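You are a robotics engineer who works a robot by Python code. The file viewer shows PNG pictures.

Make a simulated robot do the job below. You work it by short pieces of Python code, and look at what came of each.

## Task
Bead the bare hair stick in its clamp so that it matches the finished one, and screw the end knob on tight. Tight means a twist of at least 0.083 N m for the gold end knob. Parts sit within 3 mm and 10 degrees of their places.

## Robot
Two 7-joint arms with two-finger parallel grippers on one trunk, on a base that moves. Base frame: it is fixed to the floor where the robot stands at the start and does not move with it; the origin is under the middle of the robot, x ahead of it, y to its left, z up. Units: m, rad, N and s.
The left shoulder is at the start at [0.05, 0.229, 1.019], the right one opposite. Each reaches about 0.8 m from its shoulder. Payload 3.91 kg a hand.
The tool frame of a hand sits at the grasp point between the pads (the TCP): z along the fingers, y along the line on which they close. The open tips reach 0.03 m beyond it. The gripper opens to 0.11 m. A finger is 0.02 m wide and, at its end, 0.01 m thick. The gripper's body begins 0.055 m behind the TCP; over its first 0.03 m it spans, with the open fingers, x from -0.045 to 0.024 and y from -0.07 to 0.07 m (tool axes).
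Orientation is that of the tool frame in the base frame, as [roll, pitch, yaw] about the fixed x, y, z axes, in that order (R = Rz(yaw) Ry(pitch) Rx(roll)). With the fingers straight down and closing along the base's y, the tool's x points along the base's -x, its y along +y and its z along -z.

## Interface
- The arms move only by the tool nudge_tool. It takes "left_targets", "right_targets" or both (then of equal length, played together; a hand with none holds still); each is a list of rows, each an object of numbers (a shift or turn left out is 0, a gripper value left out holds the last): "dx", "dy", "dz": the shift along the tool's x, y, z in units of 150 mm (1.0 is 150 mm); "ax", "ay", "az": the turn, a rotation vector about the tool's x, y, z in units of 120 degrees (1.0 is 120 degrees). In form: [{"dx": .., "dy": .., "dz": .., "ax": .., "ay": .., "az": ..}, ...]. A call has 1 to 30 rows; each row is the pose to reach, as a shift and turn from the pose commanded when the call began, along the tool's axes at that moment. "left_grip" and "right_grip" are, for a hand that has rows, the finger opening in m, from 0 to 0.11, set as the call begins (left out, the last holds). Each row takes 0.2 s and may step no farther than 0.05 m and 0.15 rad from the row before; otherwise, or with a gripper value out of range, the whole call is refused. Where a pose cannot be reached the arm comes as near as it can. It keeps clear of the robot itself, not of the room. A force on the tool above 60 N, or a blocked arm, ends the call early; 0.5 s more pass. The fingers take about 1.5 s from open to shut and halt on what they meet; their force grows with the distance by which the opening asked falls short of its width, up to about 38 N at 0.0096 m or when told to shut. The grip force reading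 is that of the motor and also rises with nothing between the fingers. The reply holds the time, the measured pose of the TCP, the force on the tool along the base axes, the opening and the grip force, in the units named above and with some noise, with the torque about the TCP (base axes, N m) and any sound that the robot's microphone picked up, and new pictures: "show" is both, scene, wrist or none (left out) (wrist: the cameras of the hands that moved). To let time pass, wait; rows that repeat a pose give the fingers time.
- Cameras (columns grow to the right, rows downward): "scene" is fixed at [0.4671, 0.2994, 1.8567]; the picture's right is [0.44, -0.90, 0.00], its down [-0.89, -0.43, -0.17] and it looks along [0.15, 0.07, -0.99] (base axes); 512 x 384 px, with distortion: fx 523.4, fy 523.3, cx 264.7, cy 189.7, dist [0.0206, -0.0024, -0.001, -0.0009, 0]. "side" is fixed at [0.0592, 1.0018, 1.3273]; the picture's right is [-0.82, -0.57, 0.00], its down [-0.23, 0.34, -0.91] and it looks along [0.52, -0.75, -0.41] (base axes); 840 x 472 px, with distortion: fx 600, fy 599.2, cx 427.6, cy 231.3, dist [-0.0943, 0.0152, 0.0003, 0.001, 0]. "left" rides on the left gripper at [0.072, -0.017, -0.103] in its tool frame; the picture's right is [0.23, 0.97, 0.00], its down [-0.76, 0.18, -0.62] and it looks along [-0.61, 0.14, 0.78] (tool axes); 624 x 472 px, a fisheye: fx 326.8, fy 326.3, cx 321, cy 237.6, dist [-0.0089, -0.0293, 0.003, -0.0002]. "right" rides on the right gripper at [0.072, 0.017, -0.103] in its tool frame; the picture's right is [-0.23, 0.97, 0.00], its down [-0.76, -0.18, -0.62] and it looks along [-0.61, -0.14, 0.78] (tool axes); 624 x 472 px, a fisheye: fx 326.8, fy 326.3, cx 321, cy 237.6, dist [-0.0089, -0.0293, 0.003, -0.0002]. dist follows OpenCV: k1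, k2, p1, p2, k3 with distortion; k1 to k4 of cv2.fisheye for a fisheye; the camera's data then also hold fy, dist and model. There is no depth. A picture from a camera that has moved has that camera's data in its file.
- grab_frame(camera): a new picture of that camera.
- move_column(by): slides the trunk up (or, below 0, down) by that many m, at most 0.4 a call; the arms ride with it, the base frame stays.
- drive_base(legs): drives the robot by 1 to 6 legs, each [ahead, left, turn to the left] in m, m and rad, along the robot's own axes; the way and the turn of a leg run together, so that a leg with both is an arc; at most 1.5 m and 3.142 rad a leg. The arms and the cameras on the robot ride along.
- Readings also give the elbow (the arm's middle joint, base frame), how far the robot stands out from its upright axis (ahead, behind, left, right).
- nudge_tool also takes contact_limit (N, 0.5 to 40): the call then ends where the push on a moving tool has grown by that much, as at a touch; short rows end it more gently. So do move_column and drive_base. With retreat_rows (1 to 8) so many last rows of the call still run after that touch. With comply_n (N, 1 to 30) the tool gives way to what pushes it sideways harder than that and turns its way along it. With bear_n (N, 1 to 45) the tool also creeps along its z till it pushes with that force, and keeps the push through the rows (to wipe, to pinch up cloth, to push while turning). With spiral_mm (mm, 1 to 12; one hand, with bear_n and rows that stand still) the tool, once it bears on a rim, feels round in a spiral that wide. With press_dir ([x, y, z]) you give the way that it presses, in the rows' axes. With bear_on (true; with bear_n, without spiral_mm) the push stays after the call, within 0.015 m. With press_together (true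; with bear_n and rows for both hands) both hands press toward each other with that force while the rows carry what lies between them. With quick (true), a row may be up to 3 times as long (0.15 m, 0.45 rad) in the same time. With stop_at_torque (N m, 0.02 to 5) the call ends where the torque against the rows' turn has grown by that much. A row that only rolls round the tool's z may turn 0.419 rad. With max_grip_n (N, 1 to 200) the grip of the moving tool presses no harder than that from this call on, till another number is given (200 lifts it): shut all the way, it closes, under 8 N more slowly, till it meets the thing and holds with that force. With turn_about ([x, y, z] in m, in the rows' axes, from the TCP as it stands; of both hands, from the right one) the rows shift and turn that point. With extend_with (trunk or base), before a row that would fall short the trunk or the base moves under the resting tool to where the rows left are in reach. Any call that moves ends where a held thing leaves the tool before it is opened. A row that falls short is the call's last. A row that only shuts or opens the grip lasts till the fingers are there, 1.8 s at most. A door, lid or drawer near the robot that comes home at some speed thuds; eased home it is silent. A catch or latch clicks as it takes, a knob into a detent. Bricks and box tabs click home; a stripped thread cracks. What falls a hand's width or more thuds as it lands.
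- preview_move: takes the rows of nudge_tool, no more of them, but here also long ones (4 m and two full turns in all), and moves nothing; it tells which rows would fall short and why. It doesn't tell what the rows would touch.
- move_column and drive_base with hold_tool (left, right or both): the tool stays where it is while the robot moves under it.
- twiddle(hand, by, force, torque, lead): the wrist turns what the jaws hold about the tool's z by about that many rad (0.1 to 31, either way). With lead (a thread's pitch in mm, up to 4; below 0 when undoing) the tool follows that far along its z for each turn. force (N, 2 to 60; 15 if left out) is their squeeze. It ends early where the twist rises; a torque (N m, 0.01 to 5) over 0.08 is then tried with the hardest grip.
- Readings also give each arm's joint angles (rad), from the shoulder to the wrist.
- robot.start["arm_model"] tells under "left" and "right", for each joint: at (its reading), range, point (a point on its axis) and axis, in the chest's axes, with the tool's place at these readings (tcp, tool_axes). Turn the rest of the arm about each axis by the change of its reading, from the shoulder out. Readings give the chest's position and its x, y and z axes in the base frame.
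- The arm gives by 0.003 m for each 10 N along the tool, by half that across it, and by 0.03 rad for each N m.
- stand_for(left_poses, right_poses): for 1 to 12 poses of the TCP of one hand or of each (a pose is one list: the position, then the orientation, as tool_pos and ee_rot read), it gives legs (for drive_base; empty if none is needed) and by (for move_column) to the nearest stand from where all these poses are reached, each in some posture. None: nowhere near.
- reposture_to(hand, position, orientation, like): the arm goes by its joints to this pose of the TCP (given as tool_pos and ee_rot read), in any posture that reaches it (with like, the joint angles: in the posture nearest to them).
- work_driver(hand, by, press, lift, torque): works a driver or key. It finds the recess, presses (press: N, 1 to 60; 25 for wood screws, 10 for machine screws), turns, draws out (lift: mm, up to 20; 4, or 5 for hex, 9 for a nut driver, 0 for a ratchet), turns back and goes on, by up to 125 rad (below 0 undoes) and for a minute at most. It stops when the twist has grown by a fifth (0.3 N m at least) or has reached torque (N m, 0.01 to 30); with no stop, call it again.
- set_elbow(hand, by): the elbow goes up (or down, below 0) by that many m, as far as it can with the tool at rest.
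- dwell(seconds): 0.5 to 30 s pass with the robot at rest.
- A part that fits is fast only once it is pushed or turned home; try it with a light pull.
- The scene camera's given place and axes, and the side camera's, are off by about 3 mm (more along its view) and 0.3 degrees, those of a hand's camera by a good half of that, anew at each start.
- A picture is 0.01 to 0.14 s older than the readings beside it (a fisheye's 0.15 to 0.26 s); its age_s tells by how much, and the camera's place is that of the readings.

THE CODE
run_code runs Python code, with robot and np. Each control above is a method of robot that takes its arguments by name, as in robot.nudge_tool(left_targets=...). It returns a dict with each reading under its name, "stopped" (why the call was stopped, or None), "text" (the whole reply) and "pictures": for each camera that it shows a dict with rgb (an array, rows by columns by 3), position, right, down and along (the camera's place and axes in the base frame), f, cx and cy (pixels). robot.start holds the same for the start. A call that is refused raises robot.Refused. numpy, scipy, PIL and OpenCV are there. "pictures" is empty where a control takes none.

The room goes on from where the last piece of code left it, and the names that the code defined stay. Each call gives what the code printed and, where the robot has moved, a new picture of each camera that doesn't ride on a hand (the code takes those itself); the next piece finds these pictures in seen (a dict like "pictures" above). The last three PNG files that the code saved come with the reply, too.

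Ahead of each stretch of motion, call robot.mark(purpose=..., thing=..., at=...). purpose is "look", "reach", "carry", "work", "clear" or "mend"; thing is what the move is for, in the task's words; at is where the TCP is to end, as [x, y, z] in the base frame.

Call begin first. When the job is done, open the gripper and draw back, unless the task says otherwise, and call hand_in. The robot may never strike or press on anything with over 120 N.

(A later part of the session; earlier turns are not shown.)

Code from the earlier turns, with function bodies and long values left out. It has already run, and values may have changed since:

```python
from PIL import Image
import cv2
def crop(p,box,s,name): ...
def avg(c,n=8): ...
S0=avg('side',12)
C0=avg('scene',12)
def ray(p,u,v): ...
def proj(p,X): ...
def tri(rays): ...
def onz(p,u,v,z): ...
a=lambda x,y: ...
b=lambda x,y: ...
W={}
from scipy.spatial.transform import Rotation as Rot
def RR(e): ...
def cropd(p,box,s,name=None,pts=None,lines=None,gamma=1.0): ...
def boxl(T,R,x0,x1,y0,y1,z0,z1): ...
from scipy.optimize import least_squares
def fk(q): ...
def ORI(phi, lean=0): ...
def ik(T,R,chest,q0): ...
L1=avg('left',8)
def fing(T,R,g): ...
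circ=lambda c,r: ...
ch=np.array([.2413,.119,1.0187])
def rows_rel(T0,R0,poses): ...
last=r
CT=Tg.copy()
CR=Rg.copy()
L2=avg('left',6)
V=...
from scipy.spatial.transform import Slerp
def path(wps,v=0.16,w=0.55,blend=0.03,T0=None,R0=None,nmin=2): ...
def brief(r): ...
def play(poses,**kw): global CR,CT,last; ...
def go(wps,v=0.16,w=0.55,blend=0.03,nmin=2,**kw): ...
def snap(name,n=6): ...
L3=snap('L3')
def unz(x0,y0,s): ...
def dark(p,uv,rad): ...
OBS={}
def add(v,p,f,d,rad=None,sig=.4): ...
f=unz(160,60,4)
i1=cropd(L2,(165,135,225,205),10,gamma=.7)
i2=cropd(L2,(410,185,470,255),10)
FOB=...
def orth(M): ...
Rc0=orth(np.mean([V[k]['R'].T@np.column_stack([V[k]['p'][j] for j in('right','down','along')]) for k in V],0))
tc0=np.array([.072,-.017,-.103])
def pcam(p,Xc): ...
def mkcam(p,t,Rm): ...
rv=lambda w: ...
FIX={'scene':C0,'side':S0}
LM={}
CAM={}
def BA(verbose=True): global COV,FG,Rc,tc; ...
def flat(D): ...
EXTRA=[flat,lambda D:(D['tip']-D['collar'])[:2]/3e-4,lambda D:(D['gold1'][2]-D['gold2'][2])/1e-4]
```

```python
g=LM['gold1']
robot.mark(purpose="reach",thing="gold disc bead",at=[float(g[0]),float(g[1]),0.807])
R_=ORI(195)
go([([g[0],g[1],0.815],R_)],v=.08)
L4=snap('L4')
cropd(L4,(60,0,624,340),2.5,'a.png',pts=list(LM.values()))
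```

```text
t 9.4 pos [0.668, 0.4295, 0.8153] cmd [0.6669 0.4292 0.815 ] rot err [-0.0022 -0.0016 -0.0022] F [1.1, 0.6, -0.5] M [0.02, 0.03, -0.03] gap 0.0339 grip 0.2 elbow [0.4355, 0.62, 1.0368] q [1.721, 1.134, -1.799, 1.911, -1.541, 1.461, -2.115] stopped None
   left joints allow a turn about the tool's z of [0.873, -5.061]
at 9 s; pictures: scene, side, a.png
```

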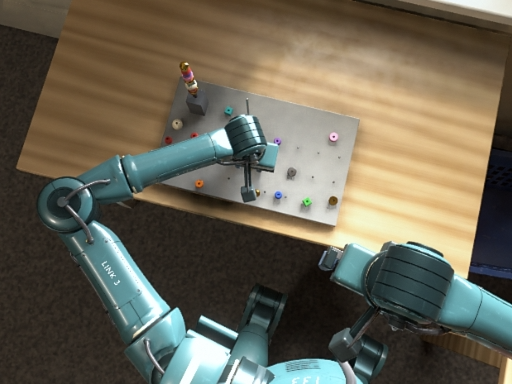

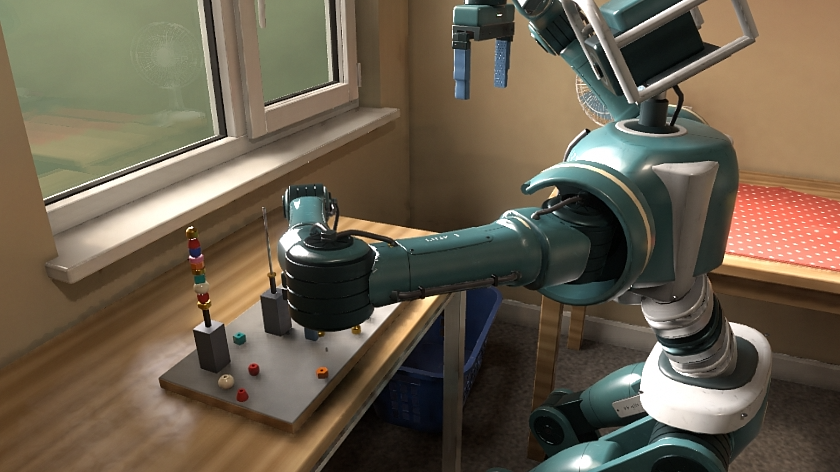

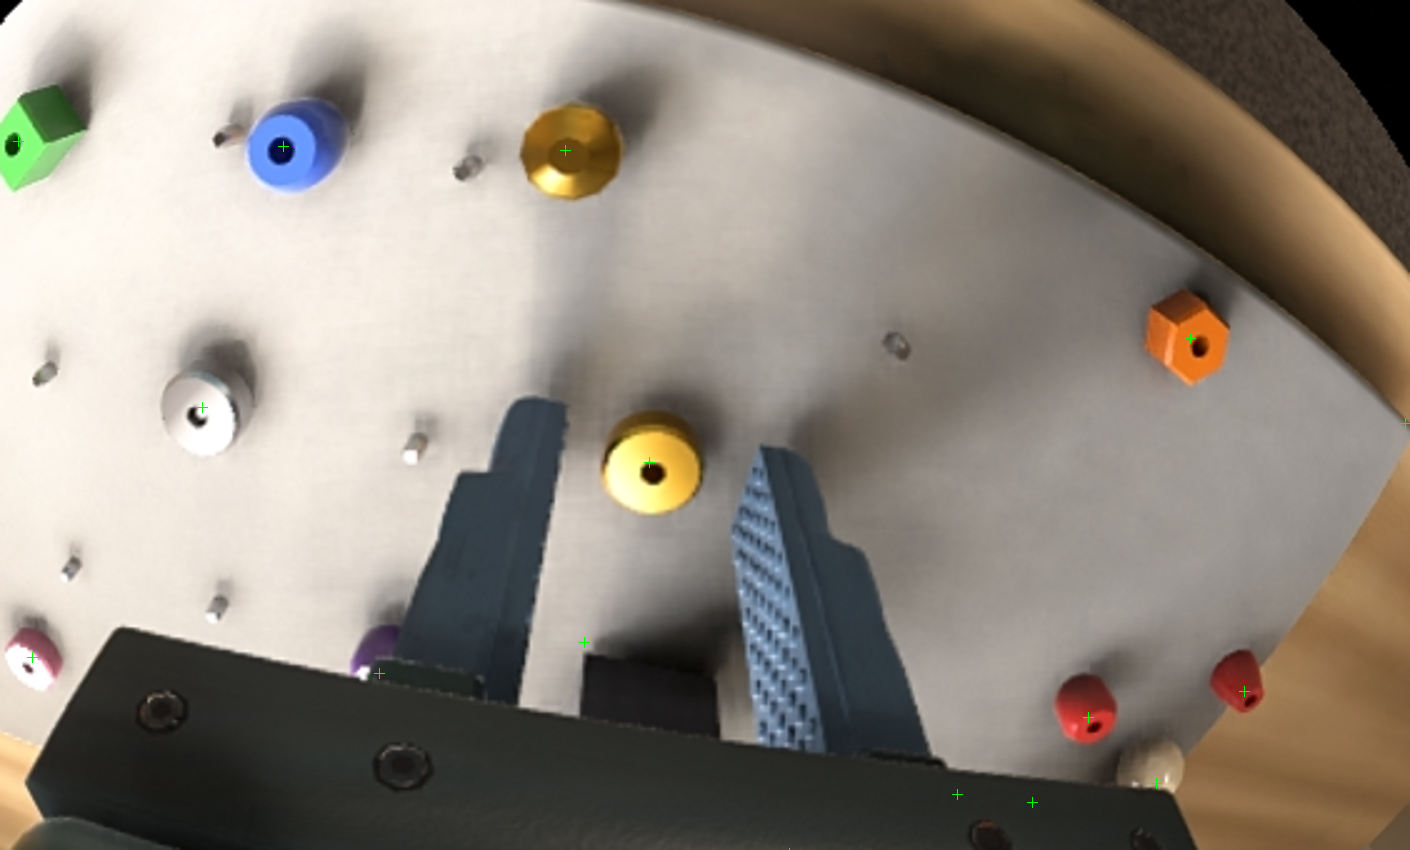

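```python
f=unz(60,0,2.5)
add('L4',L4,f,dict(green=(12,144),blue=(281,150),gold1=(652,472),orange=(1199,346)),4.2,.25)
add('L4',L4,f,dict(redbarrel=(1093,727),redcone=(1250,700)),2.7,.3)
add('L4',L4,f,dict(silver=(198,415),pink=(28,666),knob=(568,156),bc1=(1409,427),cA0=(584,654)))
for v in ('L2','L3','L4'):
    V[v]['Tm']=V[v]['T'].copy();V[v]['T']=.4*V[v]['T']+.6*V[v]['CT']
BA()
for v in ('L2','L3','L4'):
    print(v,(V[v]['Tb']-V[v]['CT'])*1e3,(fk(V[v]['q'])[0]@np.array(last['chest axes'])+ch-V[v]['CT'])*1e3 if 'q' in V[v] else '')
print('gold1 in tool',V['L4']['Rb'].T@(LM['gold1']-V['L4']['Tb']))
```

```text
cost 119.84031346358354 136 mount [-0.29  0.22  2.72  1.02  3.48  0.07] sd [0.25 0.25 0.51 1.42 1.68 1.22] finger [0.0095 0.0296]
L1 rms 0.27 [('redcone', array([-0. ,  0.9]))] [-0.51 -0.3   0.05  0.3   0.41 -0.62]
L2 rms 0.27 [] [ 0.22  0.27 -0.19 -0.88 -0.2   1.91]
L3 rms 0.15 [] [ 0.83  0.18  0.18 -0.21 -0.5  -0.91]
L4 rms 0.3 [('bc1', array([0.5, 1.2]))] [-0.57 -0.19  0.04  0.77  0.72 -0.34]
scene rms 0.16 [] 
side rms 0.16 [] 
bc1 [0.551  0.6021 0.7759] [0.52 0.71 0.89]
bc2 [0.632  0.2143 0.7759] [0.82 0.86 0.89]
bc3 [0.8631 0.2622 0.7759] [1.15 0.93 0.89]
bc4 [0.7813 0.6515 0.7759] [1.18 0.96 0.89]
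blue [0.6378 0.3478 0.7912] [0.47 0.44 1.07]
cA0 [0.7222 0.4406 0.7759] [0.67 0.44 0.89]
cA1 [0.7167 0.4396 0.8519] [3.09 1.01 4.04]
cA2 [0.7107 0.4691 0.8505] [2.35 1.21 3.22]
cB0 [0.7268 0.5659 0.7759] [0.85 0.85 0.89]
cB3 [0.7198 0.5946 0.7759] [0.83 0.86 0.89]
collar [0.733  0.4586 0.8805] [0.81 0.53 1.23]
cream [0.6815 0.6049 0.7949] [0.55 0.67 0.88]
gold1 [0.6674 0.4293 0.7858] [0.52 0.4  0.99]
gold2 [0.6769 0.2403 0.7858] [0.71 0.67 0.99]
green [0.6507 0.2884 0.7918] [0.49 0.54 0.94]
knob [0.6237 0.3904 0.7781] [1.12 0.42 6.32]
orange [0.5881 0.5061 0.7875] [0.4  0.48 0.84]
pink [0.8016 0.2957 0.7848] [0.84 0.57 1.  ]
purple [0.7399 0.3985 0.7915] [0.73 0.41 1.03]
redbarrel [0.6737 0.5604 0.7914] [0.5  0.59 0.85]
redcone [0.6437 0.6078 0.7902] [0.49 0.67 0.85]
silver [0.6959 0.3432 0.7841] [1.25 0.73 1.97]
teal [0.7551 0.5201 0.7917] [0.69 0.55 1.01]
tip [0.733  0.4586 0.9949] [0.81 0.52 1.04]
L2 [0.3369 0.3093 0.0542] 
L3 [ 0.4293  0.1823 -0.2967] [ 0.123  -1.1815 -1.4766]
L4 [-0.1373 -0.0592  0.1639] [ 0.3679 -1.189  -0.0914]
gold1 in tool [-0.0007  0.0001  0.0294]
at 9 s; pictures: none, as the robot has not moved
```

```python
g=LM['gold1']
zs=[.813,.811,.8095,.8085,.8075,.8067,.8059,.8051,.8043,.8035]
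r=play([(np.array([g[0],g[1],z]),R_) for z in zs],contact_limit=2.5,left_grip=0.028)
L5=snap('L5')
def camof(v):
    T,R=V[v].get('Tb',V[v]['T']),V[v].get('Rb',V[v]['R']);return mkcam(V[v]['p'],T+R@tc,R@Rc)
cropd(camof('L5'),(0,0,624,340),2.25,'a.png',pts=list(LM.values()))
```

```text
t: 10.9
left_tool_pos: [0.6686, 0.4297, 0.8096]
left_ee_rot: [-3.139, 0.001, -2.882]
left_wrist_force: [0.8, 0.6, 0.4]
left_moment: [0.02, 0.02, 0.0]
left_finger_gap: 0.0279
left_grasp_force: 0.1
left_joint angles: [1.71, 1.133, -1.801, 1.908, -1.55, 1.45, -2.117]
left_elbow: [0.4409, 0.6245, 1.0342]
right_tool_pos: [0.5243, 0.174, 1.1752]
right_ee_rot: [3.14, 0.0, -3.14]
right_wrist_force: [0.0, -0.7, -0.1]
right_moment: [0.01, -0.02, -0.07]
right_finger_gap: 0.1099
right_grasp_force: 0.1
right_joint angles: [2.288, 0.012, -1.213, 1.333, -0.885, 2.002, -1.529]
right_elbow: [0.5207, -0.092, 1.2297]
left joints allow a turn about the tool's z of: [0.873, -5.061]
trunk travel left (down, up): [-0.239, 0.264]
robot x, y, heading: [0.2418, 0.1182, 0.001]
stands out: [0.475, 0.295, 0.568, 0.295]
chest position: [0.242, 0.1217, 1.0187]
chest axes: [[1.0, 0.0015, 0.0], [-0.0015, 1.0, 0.0], [0.0, 0.0, 1.0]]
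stopped in row 5 (left hand): the force on the tool changed by as much as was asked; the commanded pose now lies on the row's line, as far along as the tool got
t 10.9 pos [0.6686, 0.4297, 0.8096] cmd [0.6686 0.4297 0.8096] rot err [-0.0022 -0.0016 -0.0022] F [0.8, 0.6, 0.4] M [0.02, 0.02, 0.0] gap 0.0279 grip 0.1 elbow [0.4409, 0.6245, 1.0342] q [1.71, 1.133, -1.801, 1.908, -1.55, 1.45, -2.117] stopped stopped in row 5 (left hand): the force on the tool changed by as much as was asked; the commanded pose now lies on the row's line, as far along as the tool got
   left joints allow a turn about the tool's z of [0.873, -5.061]
   stopped in row 5 (left hand) the force on the tool changed by as much as was asked; the commanded pose now lies on the row's line, as far along as the tool got
at 11 s; pictures: scene, side, a.png
```

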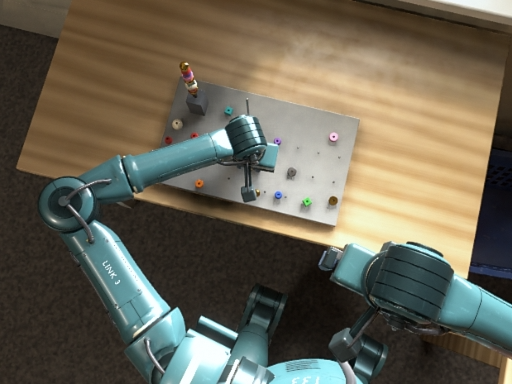

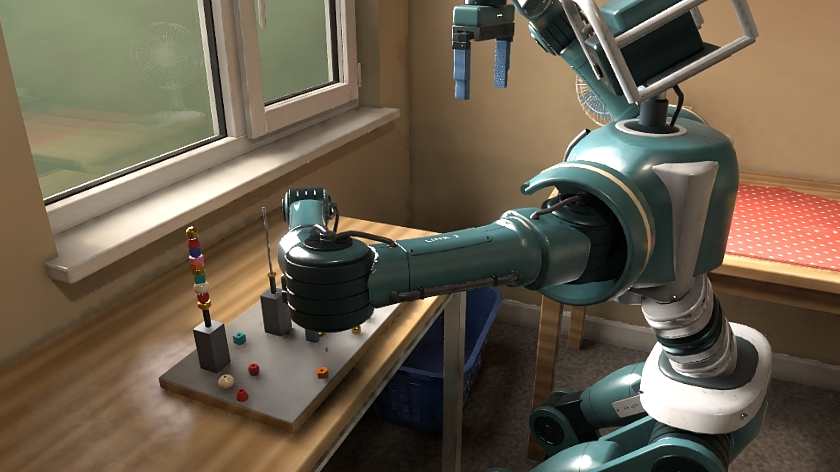

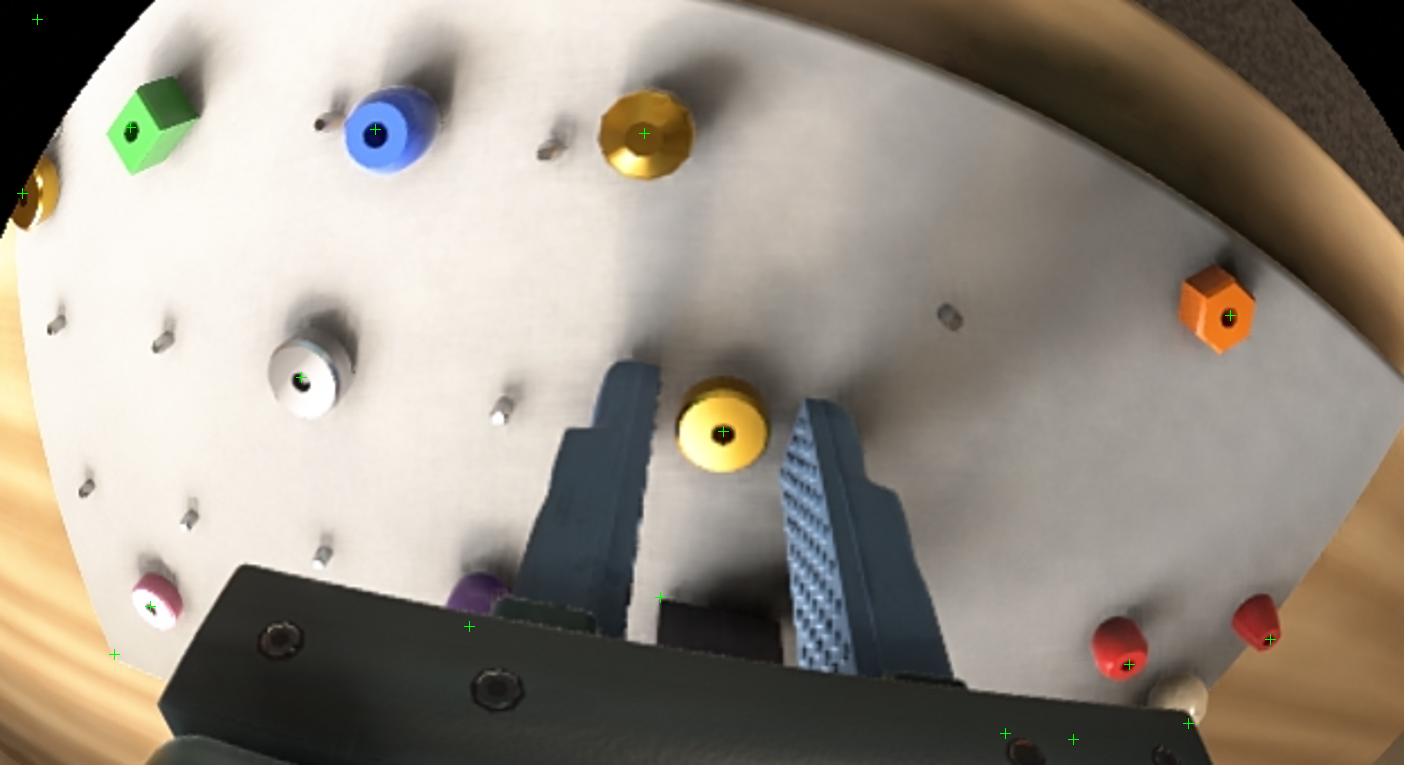

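```python
CT=np.array([g[0],g[1],0.8094])
f=unz(0,0,2.25)
add('L5',L5,f,dict(green=(131,132),blue=(375,134),gold1=(723,434),orange=(1229,318)),4.4,.25)
add('L5',L5,f,dict(redbarrel=(1127,665),redcone=(1269,640)),2.7,.3)
add('L5',L5,f,dict(silver=(301,381),pink=(151,608),knob=(643,139),cA0=(660,600)))
V['L5']['CT']=CT.copy();V['L5']['T']=.4*V['L5']['T']+.6*CT
def BA(verbose=True,skip=()):
    global Rc,tc,FG,COV,INTR
    vs=[v for v in V if any(k[0]==v for k in OBS)];ls=sorted({k[1] for k in OBS})
    ls=[l for l in ls if sum(k[1]==l for k in OBS)>1 and l not in skip]
    for l in ls:
        if l not in LM: LM[l]=tri([ray(CAM.get(v) or FIX.get(v) or V[v]['p'],*OBS[(v,k)][0]) for v,k in OBS if k==l])[0]
    nv=len(vs);B=24;o=B+6*nv
    per={v:[(ls.index(k),*OBS[(vv,k)]) for vv,k in OBS if vv==v and k in ls] for v in vs+list(FIX)}
    per={v:(np.array([e[0] for e in E]),np.array([e[1] for e in E]),np.array([e[2] for e in E])) for v,E in per.items()}
    def intr(p,x):
        q=dict(p);q['f']=326.8*(1+x[21]);q['fy']=326.3*(1+x[21]);q['cx']=321+x[22]*1e3;q['cy']=237.6+x[23]*1e3;return q
    def unpack(x):
        x=x*1e-3;tc=tc0+x[:3];Rc=rv(x[3:6])@Rc0;cams={};tool={}
        for i,v in enumerate(FIX):
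            p=FIX[v];cams[v]=(p,p['position']+x[6+6*i:9+6*i],rv(x[9+6*i:12+6*i])@orth(np.column_stack([p['right'],p['down'],p['along']])))
        for i,v in enumerate(vs):
            T=V[v]['T']+x[B+6*i:B+3+6*i];R=rv(x[B+3+6*i:B+6+6*i])@V[v]['R'];tool[v]=(T,R);cams[v]=(intr(V[v]['p'],x),T+R@tc,R@Rc)
        return tc,Rc,cams,tool,x[o:].reshape(-1,3),(.01+x[18],.03+x[19],x[20])
    sg=np.r_[[1.5]*3,[3]*3,([3]*3+[5]*3)*2,.5,.5,.7,2,.5,.5,([.5]*3+[1.2]*3)*nv]
    def f(x):
        tc,Rc,cams,tool,X,fg=unpack(x);res=[x[:o]/sg]
        for v,(p,t,Rm) in cams.items():
            i,u,s=per[v];e=(pcam(p,(X[i]-t)@Rm)-u)/s[:,None];e=e/(1+(e**2).sum(1,keepdims=True)/4)**.25;res.append(e.ravel())
        res.append(((pcam(cams['L1'][0],(np.array([[a_*fg[0],b_*(g/2+fg[2]),fg[1]] for a_,b_,g,u in FOB])-tc)@Rc)-np.array([e[3] for e in FOB]))/.4).ravel())
        D=dict(zip(ls,X));D['tool']=tool
        for fn in EXTRA: res.append(np.atleast_1d(fn(D)))
        return np.concatenate(res)
    s=least_squares(f,np.r_[np.zeros(o),np.ravel([LM[l] for l in ls])*1e3],method='lm')
    tc,Rc,cams,tool,X,FG=unpack(s.x);COV=np.linalg.inv(s.jac.T@s.jac);sd=np.sqrt(np.diag(COV))
    INTR={k:cams['L1'][0][k] for k in('f','fy','cx','cy')}
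    for l,xx in zip(ls,X): LM[l]=xx
    for v,c in cams.items(): CAM[v]=mkcam(*c)
    for v in vs: V[v]['Tb'],V[v]['Rb']=tool[v]
    print('cost',2*s.cost,len(s.fun)-len(s.x),'mount',s.x[:6].round(2),'sd',sd[:6].round(2),'finger',np.array(FG),'intr',s.x[21:24],'fixed',s.x[6:18].round(1))
    for v in per:
        i,u,sg_=per[v];e=np.atleast_2d(proj(CAM[v],X[i]))-u
        bad=[(ls[j],ee.round(1)) for j,ee,ss in zip(i,e,sg_) if np.linalg.norm(ee)>2.5*ss]
        if verbose or bad: print(v,'rms',np.sqrt((e**2).mean()).round(2),bad,s.x[B+6*vs.index(v):B+6+6*vs.index(v)].round(2) if v in vs else '')
    if verbose:
        for j,l in enumerate(ls): print(l,LM[l],sd[o+3*j:o+3*j+3].round(2))
def camof(v):
    T,R=V[v].get('Tb',V[v]['T']),V[v].get('Rb',V[v]['R']);return mkcam({**V[v]['p'],**INTR},T+R@tc,R@Rc)
def flat(D):
    z=np.array([D[k][2] for k in ('bc1','bc2','bc3','bc4','cA0','cB0','cB3') if k in D]);return (z-(D['tool']['L5'][0][2]-.03))/1.2e-3
EXTRA[0]=flat
BA()
print('gold1 in tool',V['L5']['Rb'].T@(LM['gold1']-V['L5']['Tb']))
cropd(L5,(255,150,385,230),9,'a.png',gamma=.8)
```

```text
cost 73.62306910585586 156 mount [ 1.13  0.04  0.11  1.11  3.19 -0.14] sd [0.36 0.26 0.56 1.65 1.81 1.51] finger [0.0097 0.0296 0.0009] intr [-0.2414  0.1309  0.0988] fixed [ 0.5  0.3  0.  -3.3 -0.4 -3.2 -0.5  0.1 -0.6 -1.3  1.7  0.2]
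L1 rms 0.25 [('redcone', array([-0.,  1.]))] [-0.33 -0.36 -0.13  0.01  0.51 -0.7 ]
L2 rms 0.25 [] [ 0.23  0.3  -0.31 -0.78 -0.22  2.01]
L3 rms 0.18 [] [ 0.84  0.19  0.09 -0.21 -0.64 -0.83]
L4 rms 0.31 [('bc1', array([0.5, 1.3]))] [-0.54 -0.18 -0.01  0.67  0.37 -0.27]
L5 rms 0.1 [] [-0.2   0.04  0.36  0.29  0.4  -0.27]
scene rms 0.16 [] 
side rms 0.18 [] 
bc1 [0.5497 0.6013 0.7785] [0.55 0.68 0.73]
bc2 [0.6305 0.214  0.7793] [0.85 0.88 1.05]
bc3 [0.8611 0.2617 0.7793] [1.18 0.93 1.06]
bc4 [0.7791 0.6506 0.7797] [1.22 0.91 0.98]
blue [0.6365 0.3472 0.7939] [0.43 0.39 0.95]
cA0 [0.7198 0.4396 0.78  ] [0.86 0.44 1.  ]
cA1 [0.7153 0.439  0.8545] [3.08 0.99 4.01]
cA2 [0.7094 0.4685 0.8531] [2.34 1.19 3.19]
cB0 [0.7245 0.5642 0.7802] [0.99 0.99 1.18]
cB3 [0.7178 0.5932 0.7797] [0.97 1.06 1.16]
collar [0.7315 0.458  0.8832] [0.78 0.5  1.16]
cream [0.6801 0.604  0.7976] [0.53 0.61 0.74]
gold1 [0.666  0.4287 0.7885] [0.48 0.33 0.84]
gold2 [0.6755 0.2398 0.7885] [0.7  0.64 0.85]
green [0.6494 0.2878 0.7944] [0.47 0.49 0.81]
knob [0.6226 0.3898 0.7799] [1.09 0.36 6.25]
orange [0.5868 0.5054 0.79  ] [0.38 0.43 0.68]
pink [0.7998 0.2952 0.7879] [0.78 0.53 0.86]
purple [0.7384 0.3979 0.7944] [0.68 0.35 0.9 ]
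redbarrel [0.6723 0.5597 0.794 ] [0.46 0.54 0.68]
redcone [0.6423 0.607  0.7929] [0.47 0.61 0.69]
silver [0.6941 0.3428 0.7875] [1.09 0.63 1.62]
teal [0.7535 0.5193 0.7946] [0.64 0.49 0.87]
tip [0.7316 0.458  0.9975] [0.78 0.49 1.01]
gold1 in tool [ 0.0019 -0.0003  0.0213]
at 11 s; pictures: a.png
```

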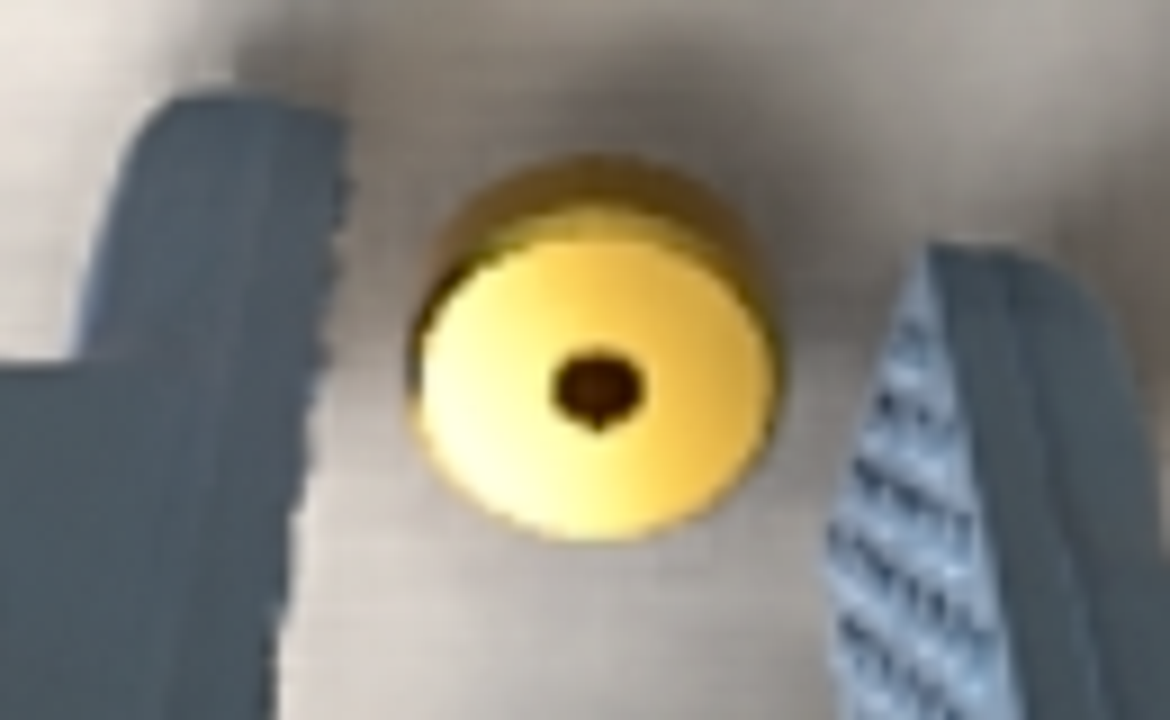

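```python
ZB=0.7795
g=LM['gold1'].copy()
play([(np.array([g[0],g[1],0.8103]),R_)])
play([(CT,R_)],left_grip=0.0,max_grip_n=18)
L6=snap('L6')
def auto(v,keys,show=True,tol=5):
    # find hole centres near their predicted pixels, then fit the hand pose
    c=camof(v);p=V[v]['p']
    for k in keys:
        u=proj(c,LM[k]);d=np.linalg.norm(LM[k]-c['position']);rad=max(1.3,.0019*327/d*np.sqrt((c['position'][2]-LM[k][2])/d))
        u2=dark(p,u,rad)
        if np.linalg.norm(u2-u)<tol: OBS[(v,k)]=(u2,.3)
        if show: print(k,(u2-u).round(1),end='; ')
    print();return pnp(v)
def pnp(v):
    ks=[k for vv,k in OBS if vv==v and k in LM];U=np.array([OBS[(v,k)][0] for k in ks]);S=np.array([OBS[(v,k)][1] for k in ks]);X=np.array([LM[k] for k in ks]);p={**V[v]['p'],**INTR}
    def res(x):
        T=V[v]['T']+x[:3]*1e-3;R=rv(x[3:]*1e-3)@V[v]['R'];return pcam(p,(X-T-R@tc)@(R@Rc))-U
    s=least_squares(lambda x:np.r_[x[:3]/.5,x[3:]/1.,(res(x)/S[:,None]).ravel()],np.zeros(6),loss='soft_l1',f_scale=1.5)
    V[v]['Tb']=V[v]['T']+s.x[:3]*1e-3;V[v]['Rb']=rv(s.x[3:]*1e-3)@V[v]['R']
    print('pnp',v,'actual-cmd mm',((V[v]['Tb']-V[v]['CT'])*1e3).round(2),'drot',s.x[3:].round(1),'res',dict(zip(ks,np.linalg.norm(res(s.x),axis=1).round(1).tolist())))
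def snap(name,n=6):
    p=avg('left',n);Tm=np.array(last['left_tool_pos']);V[name]=dict(p=p,Tm=Tm,T=.35*Tm+.65*CT,R=RR(last['left_ee_rot']),CT=CT.copy(),CR=CR.copy(),gap=last['left_finger_gap'],q=last['left_joint angles']);return p
L6=snap('L6')
auto('L6',['green','blue','orange','redbarrel','redcone'])
u=dark(L6,proj(camof('L6'),g),4.6);print(u,onz(camof('L6'),*u,g[2])-g)
cropd(camof('L6'),(255,150,385,230),9,'a.png',gamma=.8,pts=[g])
```

```text
t 11.3 pos [0.6652, 0.4296, 0.8101] cmd [0.666  0.4287 0.8103] rot err [-0.0022 -0.0016 -0.0022] F [-0.5, 0.5, 0.4] M [-0.02, 0.01, -0.01] gap 0.0279 grip 0.1 elbow [0.4387, 0.6228, 1.0371] q [1.71, 1.136, -1.799, 1.916, -1.55, 1.452, -2.112] stopped None
   left joints allow a turn about the tool's z of [0.873, -5.061]
t 12.4 pos [0.6652, 0.4296, 0.8102] cmd [0.666  0.4287 0.8103] rot err [-0.0022 -0.0016 -0.0022] F [-0.2, -0.5, 0.9] M [0.01, -0.03, -0.01] gap 0.0171 grip 14.6 elbow [0.4387, 0.6228, 1.0371] q [1.712, 1.136, -1.799, 1.916, -1.55, 1.454, -2.112] stopped None
   left_mean force [0.01, -0.15, 0.05]
   right_mean force [0.24, 0.15, 0.07]
   left joints allow a turn about the tool's z of [0.873, -5.061]
green [ 1.4 -0.3]; blue [ 1.5 -0.1]; orange [-0.4 -0. ]; redbarrel [-0.  -0.7]; redcone [-0.3 -0.4]; 
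pnp L6 actual-cmd mm [-0.28 -0.02  0.63] drot [-0.1  0.   0.3] res {'green': 0.0, 'blue': 0.1, 'orange': 0.1, 'redbarrel': 0.2, 'redcone': 0.1}
[320.6543 195.5549] [-0.0001 -0.      0.    ]
at 12 s; pictures: scene, side, a.png
```

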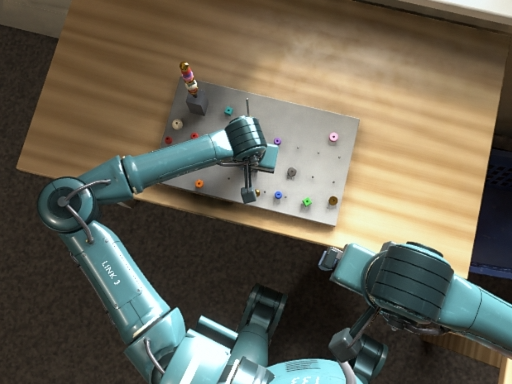

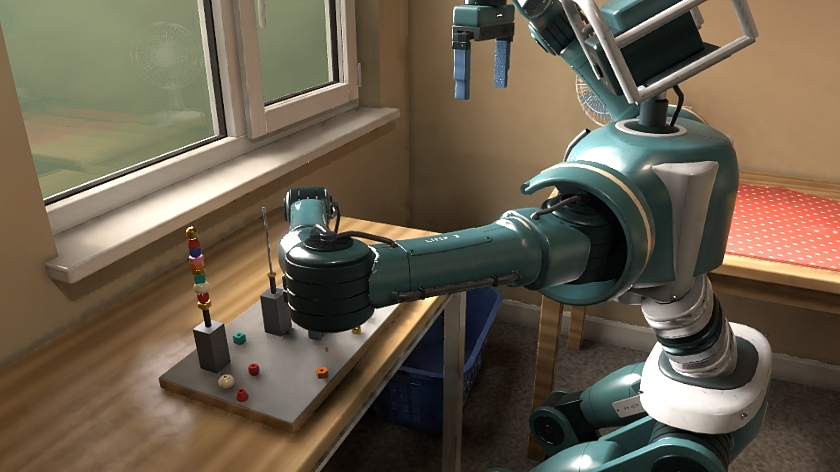

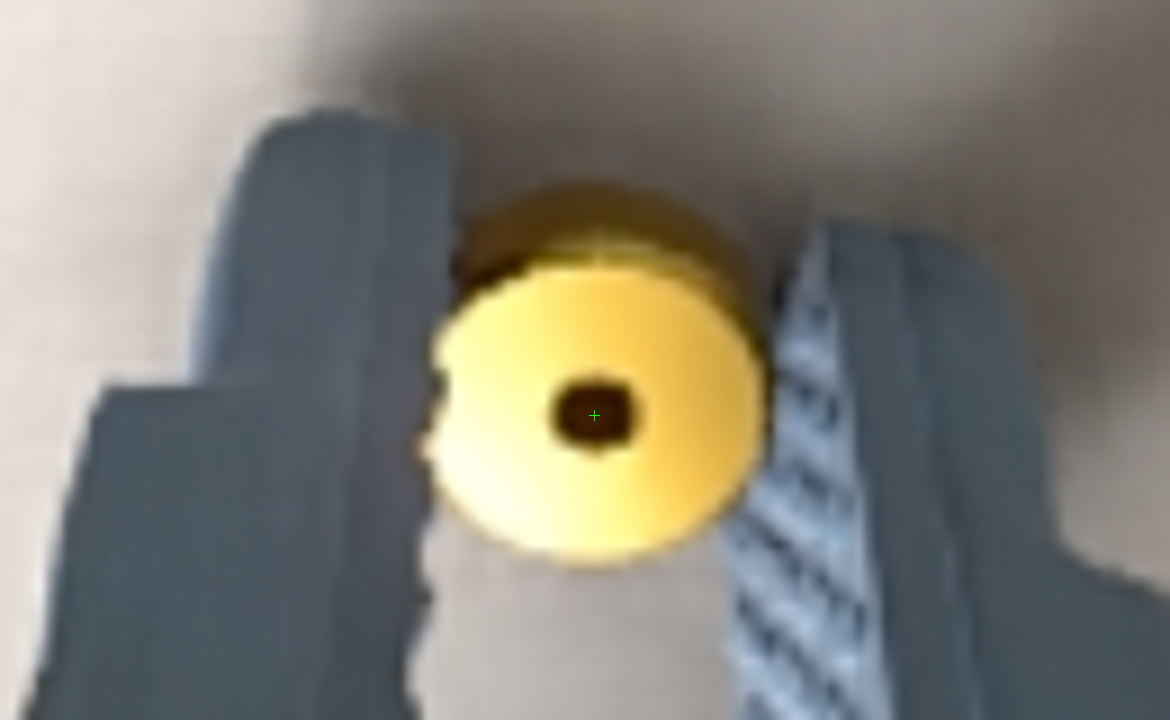

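```python
tip=LM['tip'].copy()
robot.mark(purpose="carry",thing="gold disc bead",at=[float(tip[0]),float(tip[1]),0.96])
go([([g[0],g[1],0.86],R_),([g[0]+.003,g[1]+.002,1.0],R_),([0.692,0.443,1.046],R_)])
L7=snap('L7')
go([([tip[0],tip[1],1.057],R_)],v=.1)
L8=snap('L8');S8=avg('side',6)
cropd(camof('L7'),(160,40,480,320),4,'a.png',pts=[LM['tip'],LM['collar']])
cropd(camof('L8'),(160,0,480,280),4,'b.png',pts=[LM['tip'],LM['collar']])
cropd(S8,(220,130,320,290),7,'c.png')
```

```text
t 14.7 pos [0.6913, 0.443, 1.0464] cmd [0.692 0.443 1.046] rot err [-0.0028  0.0003 -0.0022] F [0.2, -0.1, -0.3] M [-0.02, 0.01, -0.03] gap 0.0169 grip 14.7 elbow [0.4526, 0.5913, 1.1249] q [2.161, 0.953, -1.703, 1.543, -1.229, 1.925, -2.253] stopped None
   left joints allow a turn about the tool's z of [0.698, -5.411]
t 16.0 pos [0.7316, 0.4566, 1.0574] cmd [0.7316 0.458  1.057 ] rot err [-0.0028  0.0003 -0.0022] F [-0.2, -0.6, -0.4] M [0.02, 0.01, 0.01] gap 0.0169 grip 14.4 elbow [0.4719, 0.5693, 1.1406] q [2.183, 0.846, -1.789, 1.307, -1.239, 1.909, -2.409] stopped None
   left joints allow a turn about the tool's z of [0.524, -5.585]
at 16 s; pictures: scene, side, a.png, b.png, c.png
```

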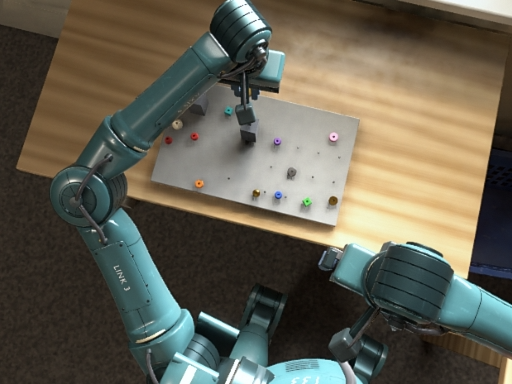

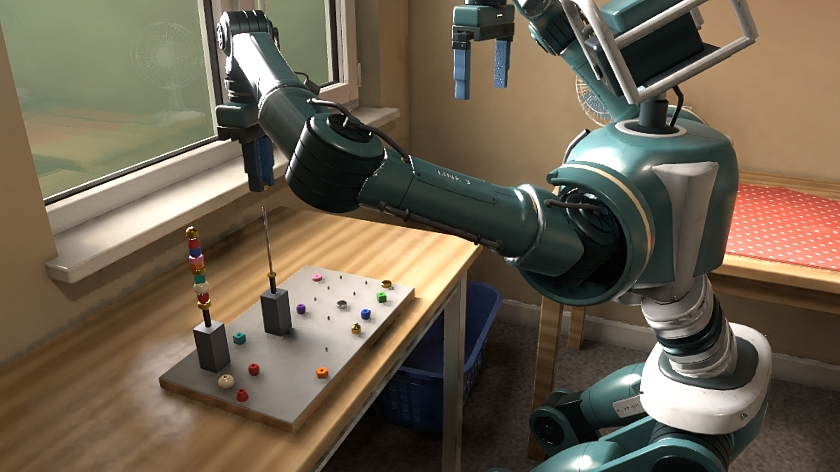

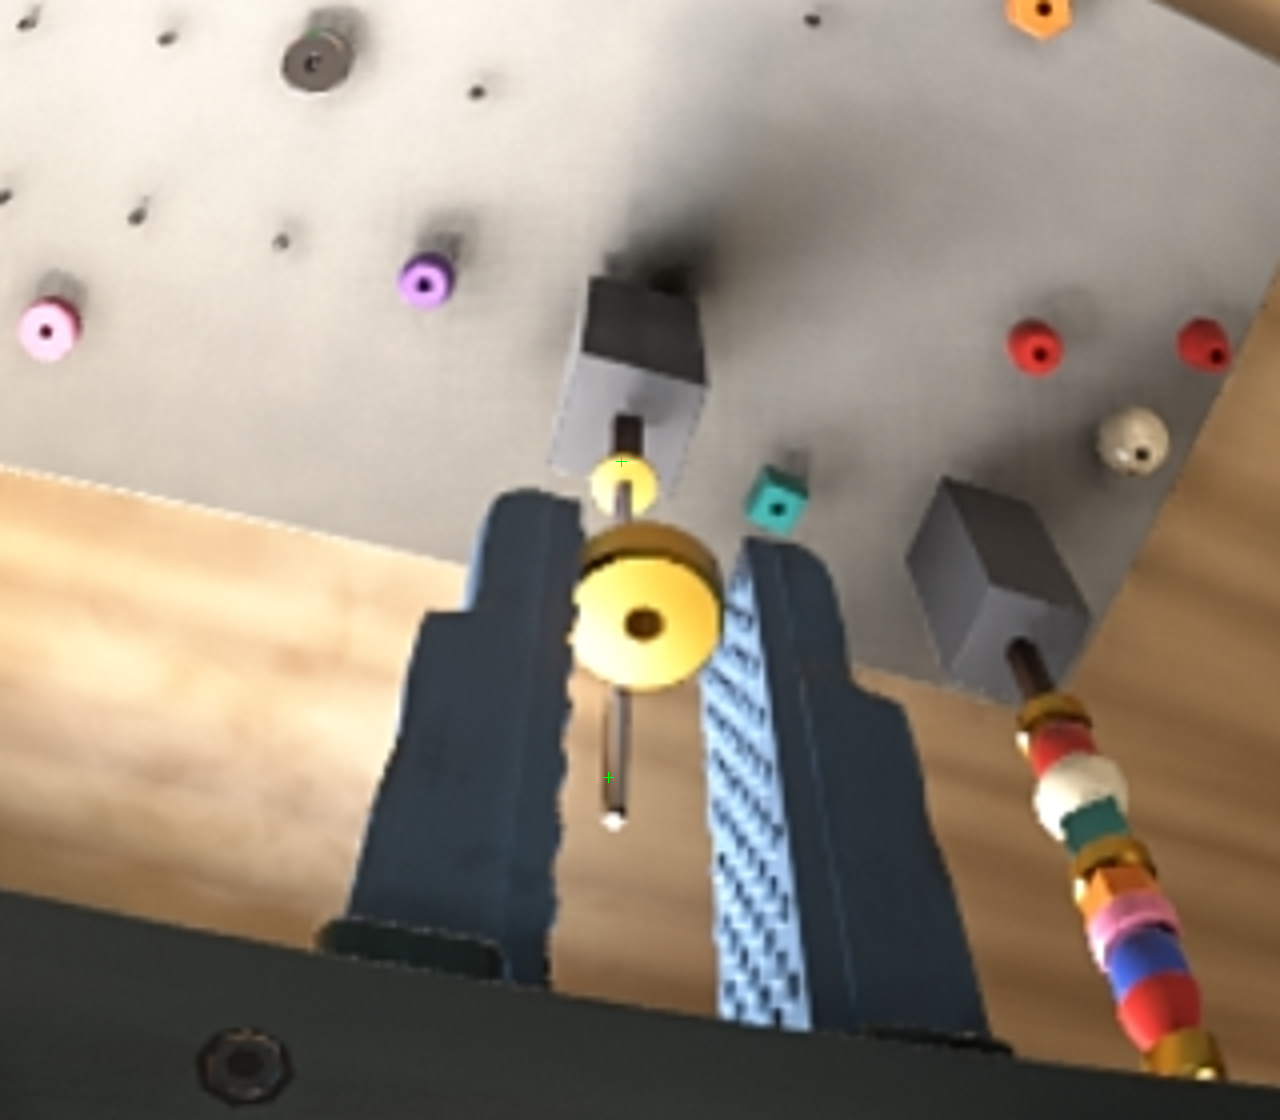

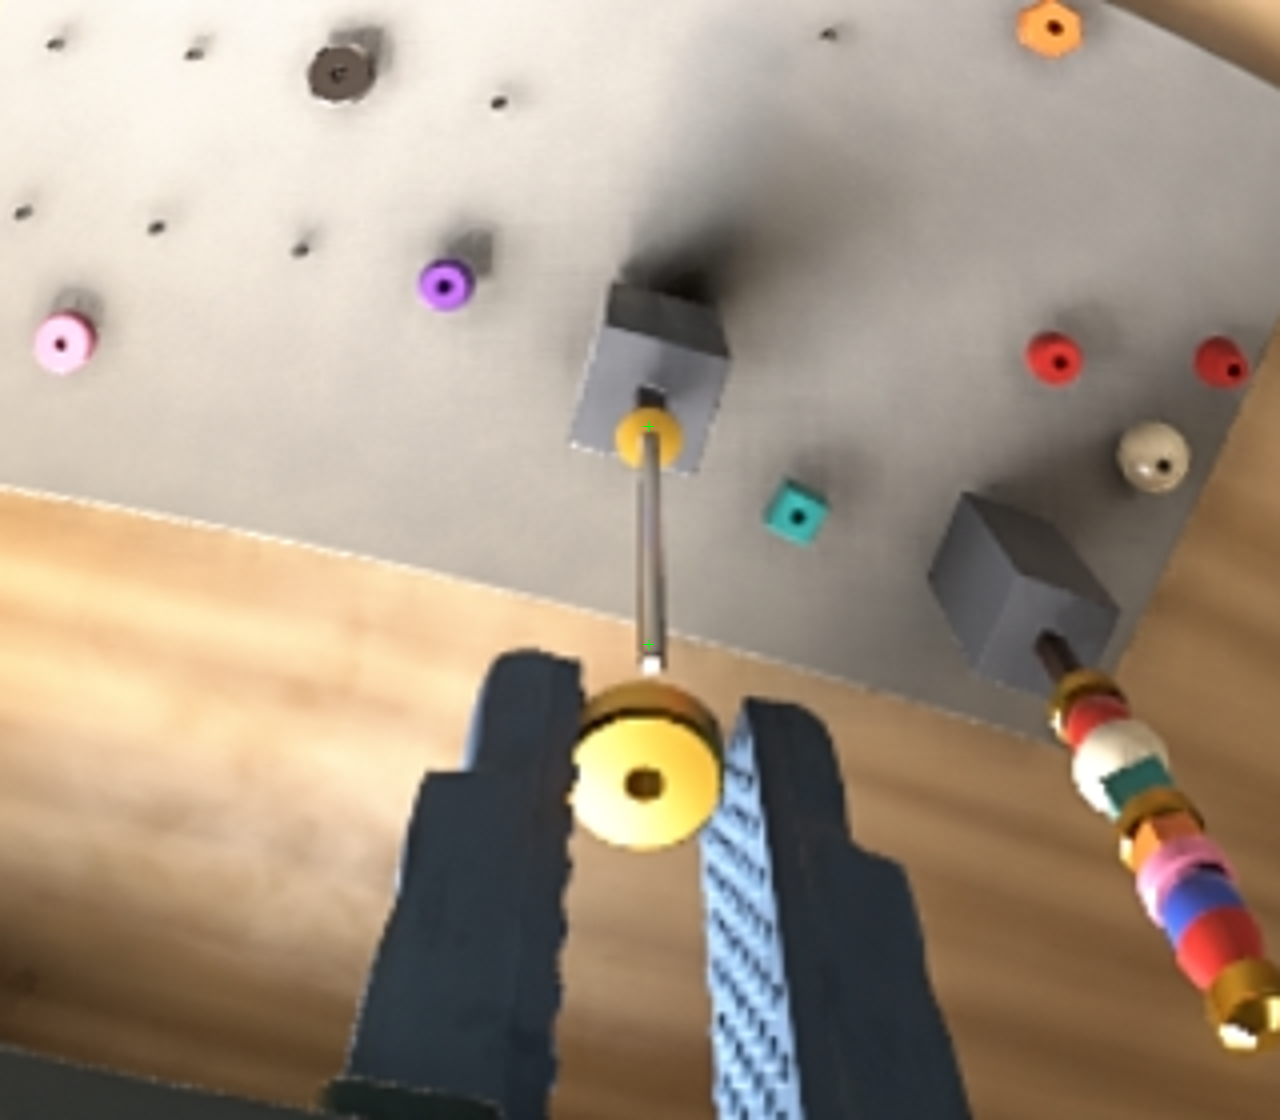

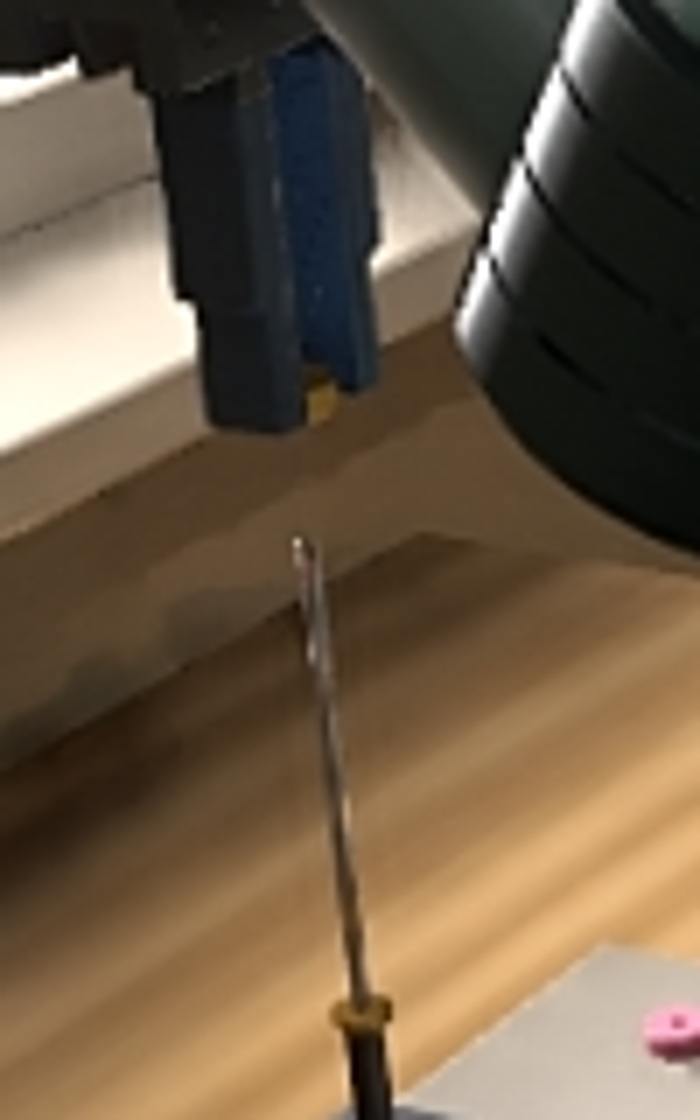

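```python
import time
time.sleep(.3)
L9=snap('L9')
KS=['orange','purple','pink','teal','redbarrel','redcone','cream']
auto('L8',KS,tol=6);auto('L9',KS)
print(L7['age_s'],L8['age_s'],L9['age_s'])
i1=cropd(camof('L8'),(295,90,355,220),9,pts=[LM['tip'],LM['collar']]);i2=cropd(camof('L9'),(295,90,355,220),9,pts=[LM['tip'],LM['collar']])
Image.fromarray(np.hstack([i1,i2])).save('a.png')
```

```text
orange [-0.1  2.1]; purple [0.2 2.6]; pink [0.1 2.6]; teal [-0.3  2.4]; redbarrel [-0.2  2.5]; redcone [-0.2  2.2]; cream [-0.4  2.3]; 
pnp L8 actual-cmd mm [-2.33 -1.58 -0.2 ] drot [-0.7  0.8 -0.3] res {'orange': 0.1, 'purple': 0.2, 'pink': 0.3, 'teal': 0.1, 'redbarrel': 0.1, 'redcone': 0.1, 'cream': 0.1}
orange [-0.1  2.1]; purple [0.2 2.6]; pink [0.1 2.6]; teal [-0.3  2.4]; redbarrel [-0.2  2.4]; redcone [-0.2  2.2]; cream [-0.4  2.3]; 
pnp L9 actual-cmd mm [-2.33 -1.57 -0.2 ] drot [-0.7  0.8 -0.3] res {'orange': 0.1, 'purple': 0.2, 'pink': 0.3, 'teal': 0.1, 'redbarrel': 0.1, 'redcone': 0.1, 'cream': 0.1}
0.228 0.229 0.229
at 16 s; pictures: a.png
```

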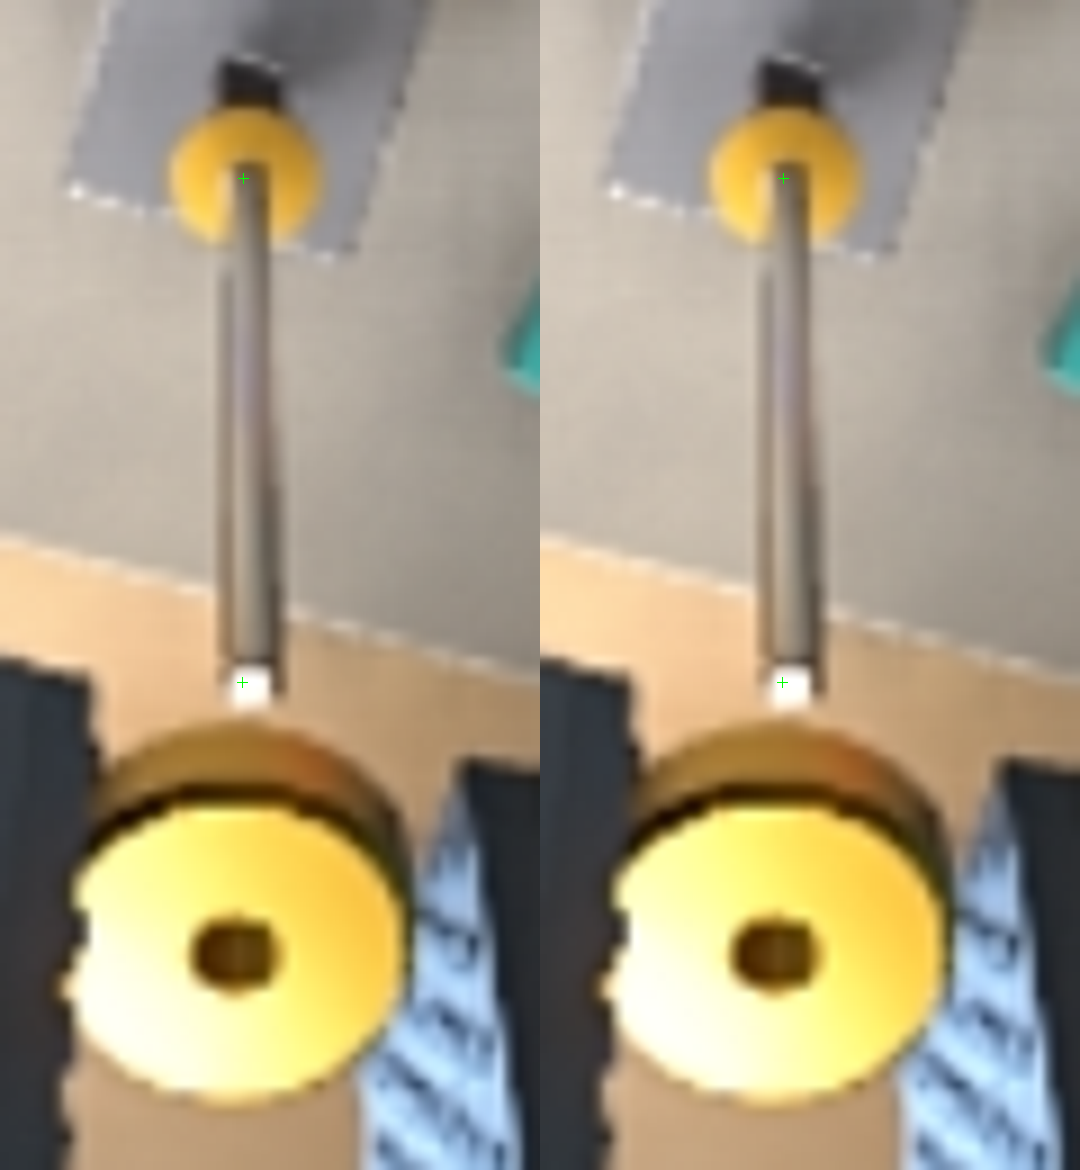

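```python
def rest(s=.5):
    global last
    last=robot.dwell(seconds=s);brief(last)
rest()
L9=snap('L9')
for k in [k for k in OBS if k[0]=='L9']: del OBS[k]
auto('L9',KS)
V['L7']['T']=V['L7']['T']+np.array([-.003,-.0015,-.006]);V['L7'].pop('Tb',0)
auto('L7',KS+['blue','green'],tol=6)
i1=cropd(camof('L7'),(285,135,345,265),9,pts=[LM['tip'],LM['collar']]);i2=cropd(camof('L9'),(295,90,355,220),9,pts=[LM['tip'],LM['collar']])
Image.fromarray(np.hstack([i1,i2])).save('a.png')
```

```text
t 16.5 pos [0.7314, 0.4565, 1.0573] cmd [0.7316 0.458  1.057 ] rot err [-0.0022 -0.0016 -0.0022] F [-0.1, 0.0, -0.9] M [0.0, -0.04, 0.03] gap 0.0169 grip 15.1 elbow [0.4719, 0.5693, 1.1406] q [2.183, 0.846, -1.789, 1.311, -1.241, 1.909, -2.407] stopped None
   left_mean force [0.14, 0.22, -0.47]
   right_mean force [0.26, 0.17, 0.11]
orange [-0.3 -0.3]; purple [-0.2 -0.2]; pink [-0.5  0. ]; teal [-0.2 -0.3]; redbarrel [-0.1 -0.3]; redcone [ 0.  -0.2]; cream [-0.2 -0.2]; 
pnp L9 actual-cmd mm [ 0.04 -0.29 -0.02] drot [ 0.4 -0.1 -0.3] res {'orange': 0.1, 'purple': 0.1, 'pink': 0.2, 'teal': 0.1, 'redbarrel': 0.0, 'redcone': 0.1, 'cream': 0.1}
orange [0.1 0.2]; purple [0.6 0.2]; pink [0.9 0.3]; teal [ 0.2 -0.1]; redbarrel [0.1 0.2]; redcone [0.2 0.1]; cream [-0.2  0.3]; blue [0.7 0.4]; green [0.8 0.4]; 
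pnp L7 actual-cmd mm [-3.41 -1.99 -5.05] drot [-0.5  0.1 -0.2] res {'orange': 0.2, 'purple': 0.1, 'pink': 0.3, 'teal': 0.2, 'redbarrel': 0.1, 'redcone': 0.2, 'cream': 0.4, 'blue': 0.1, 'green': 0.2}
at 17 s; pictures: scene, side, a.png
```

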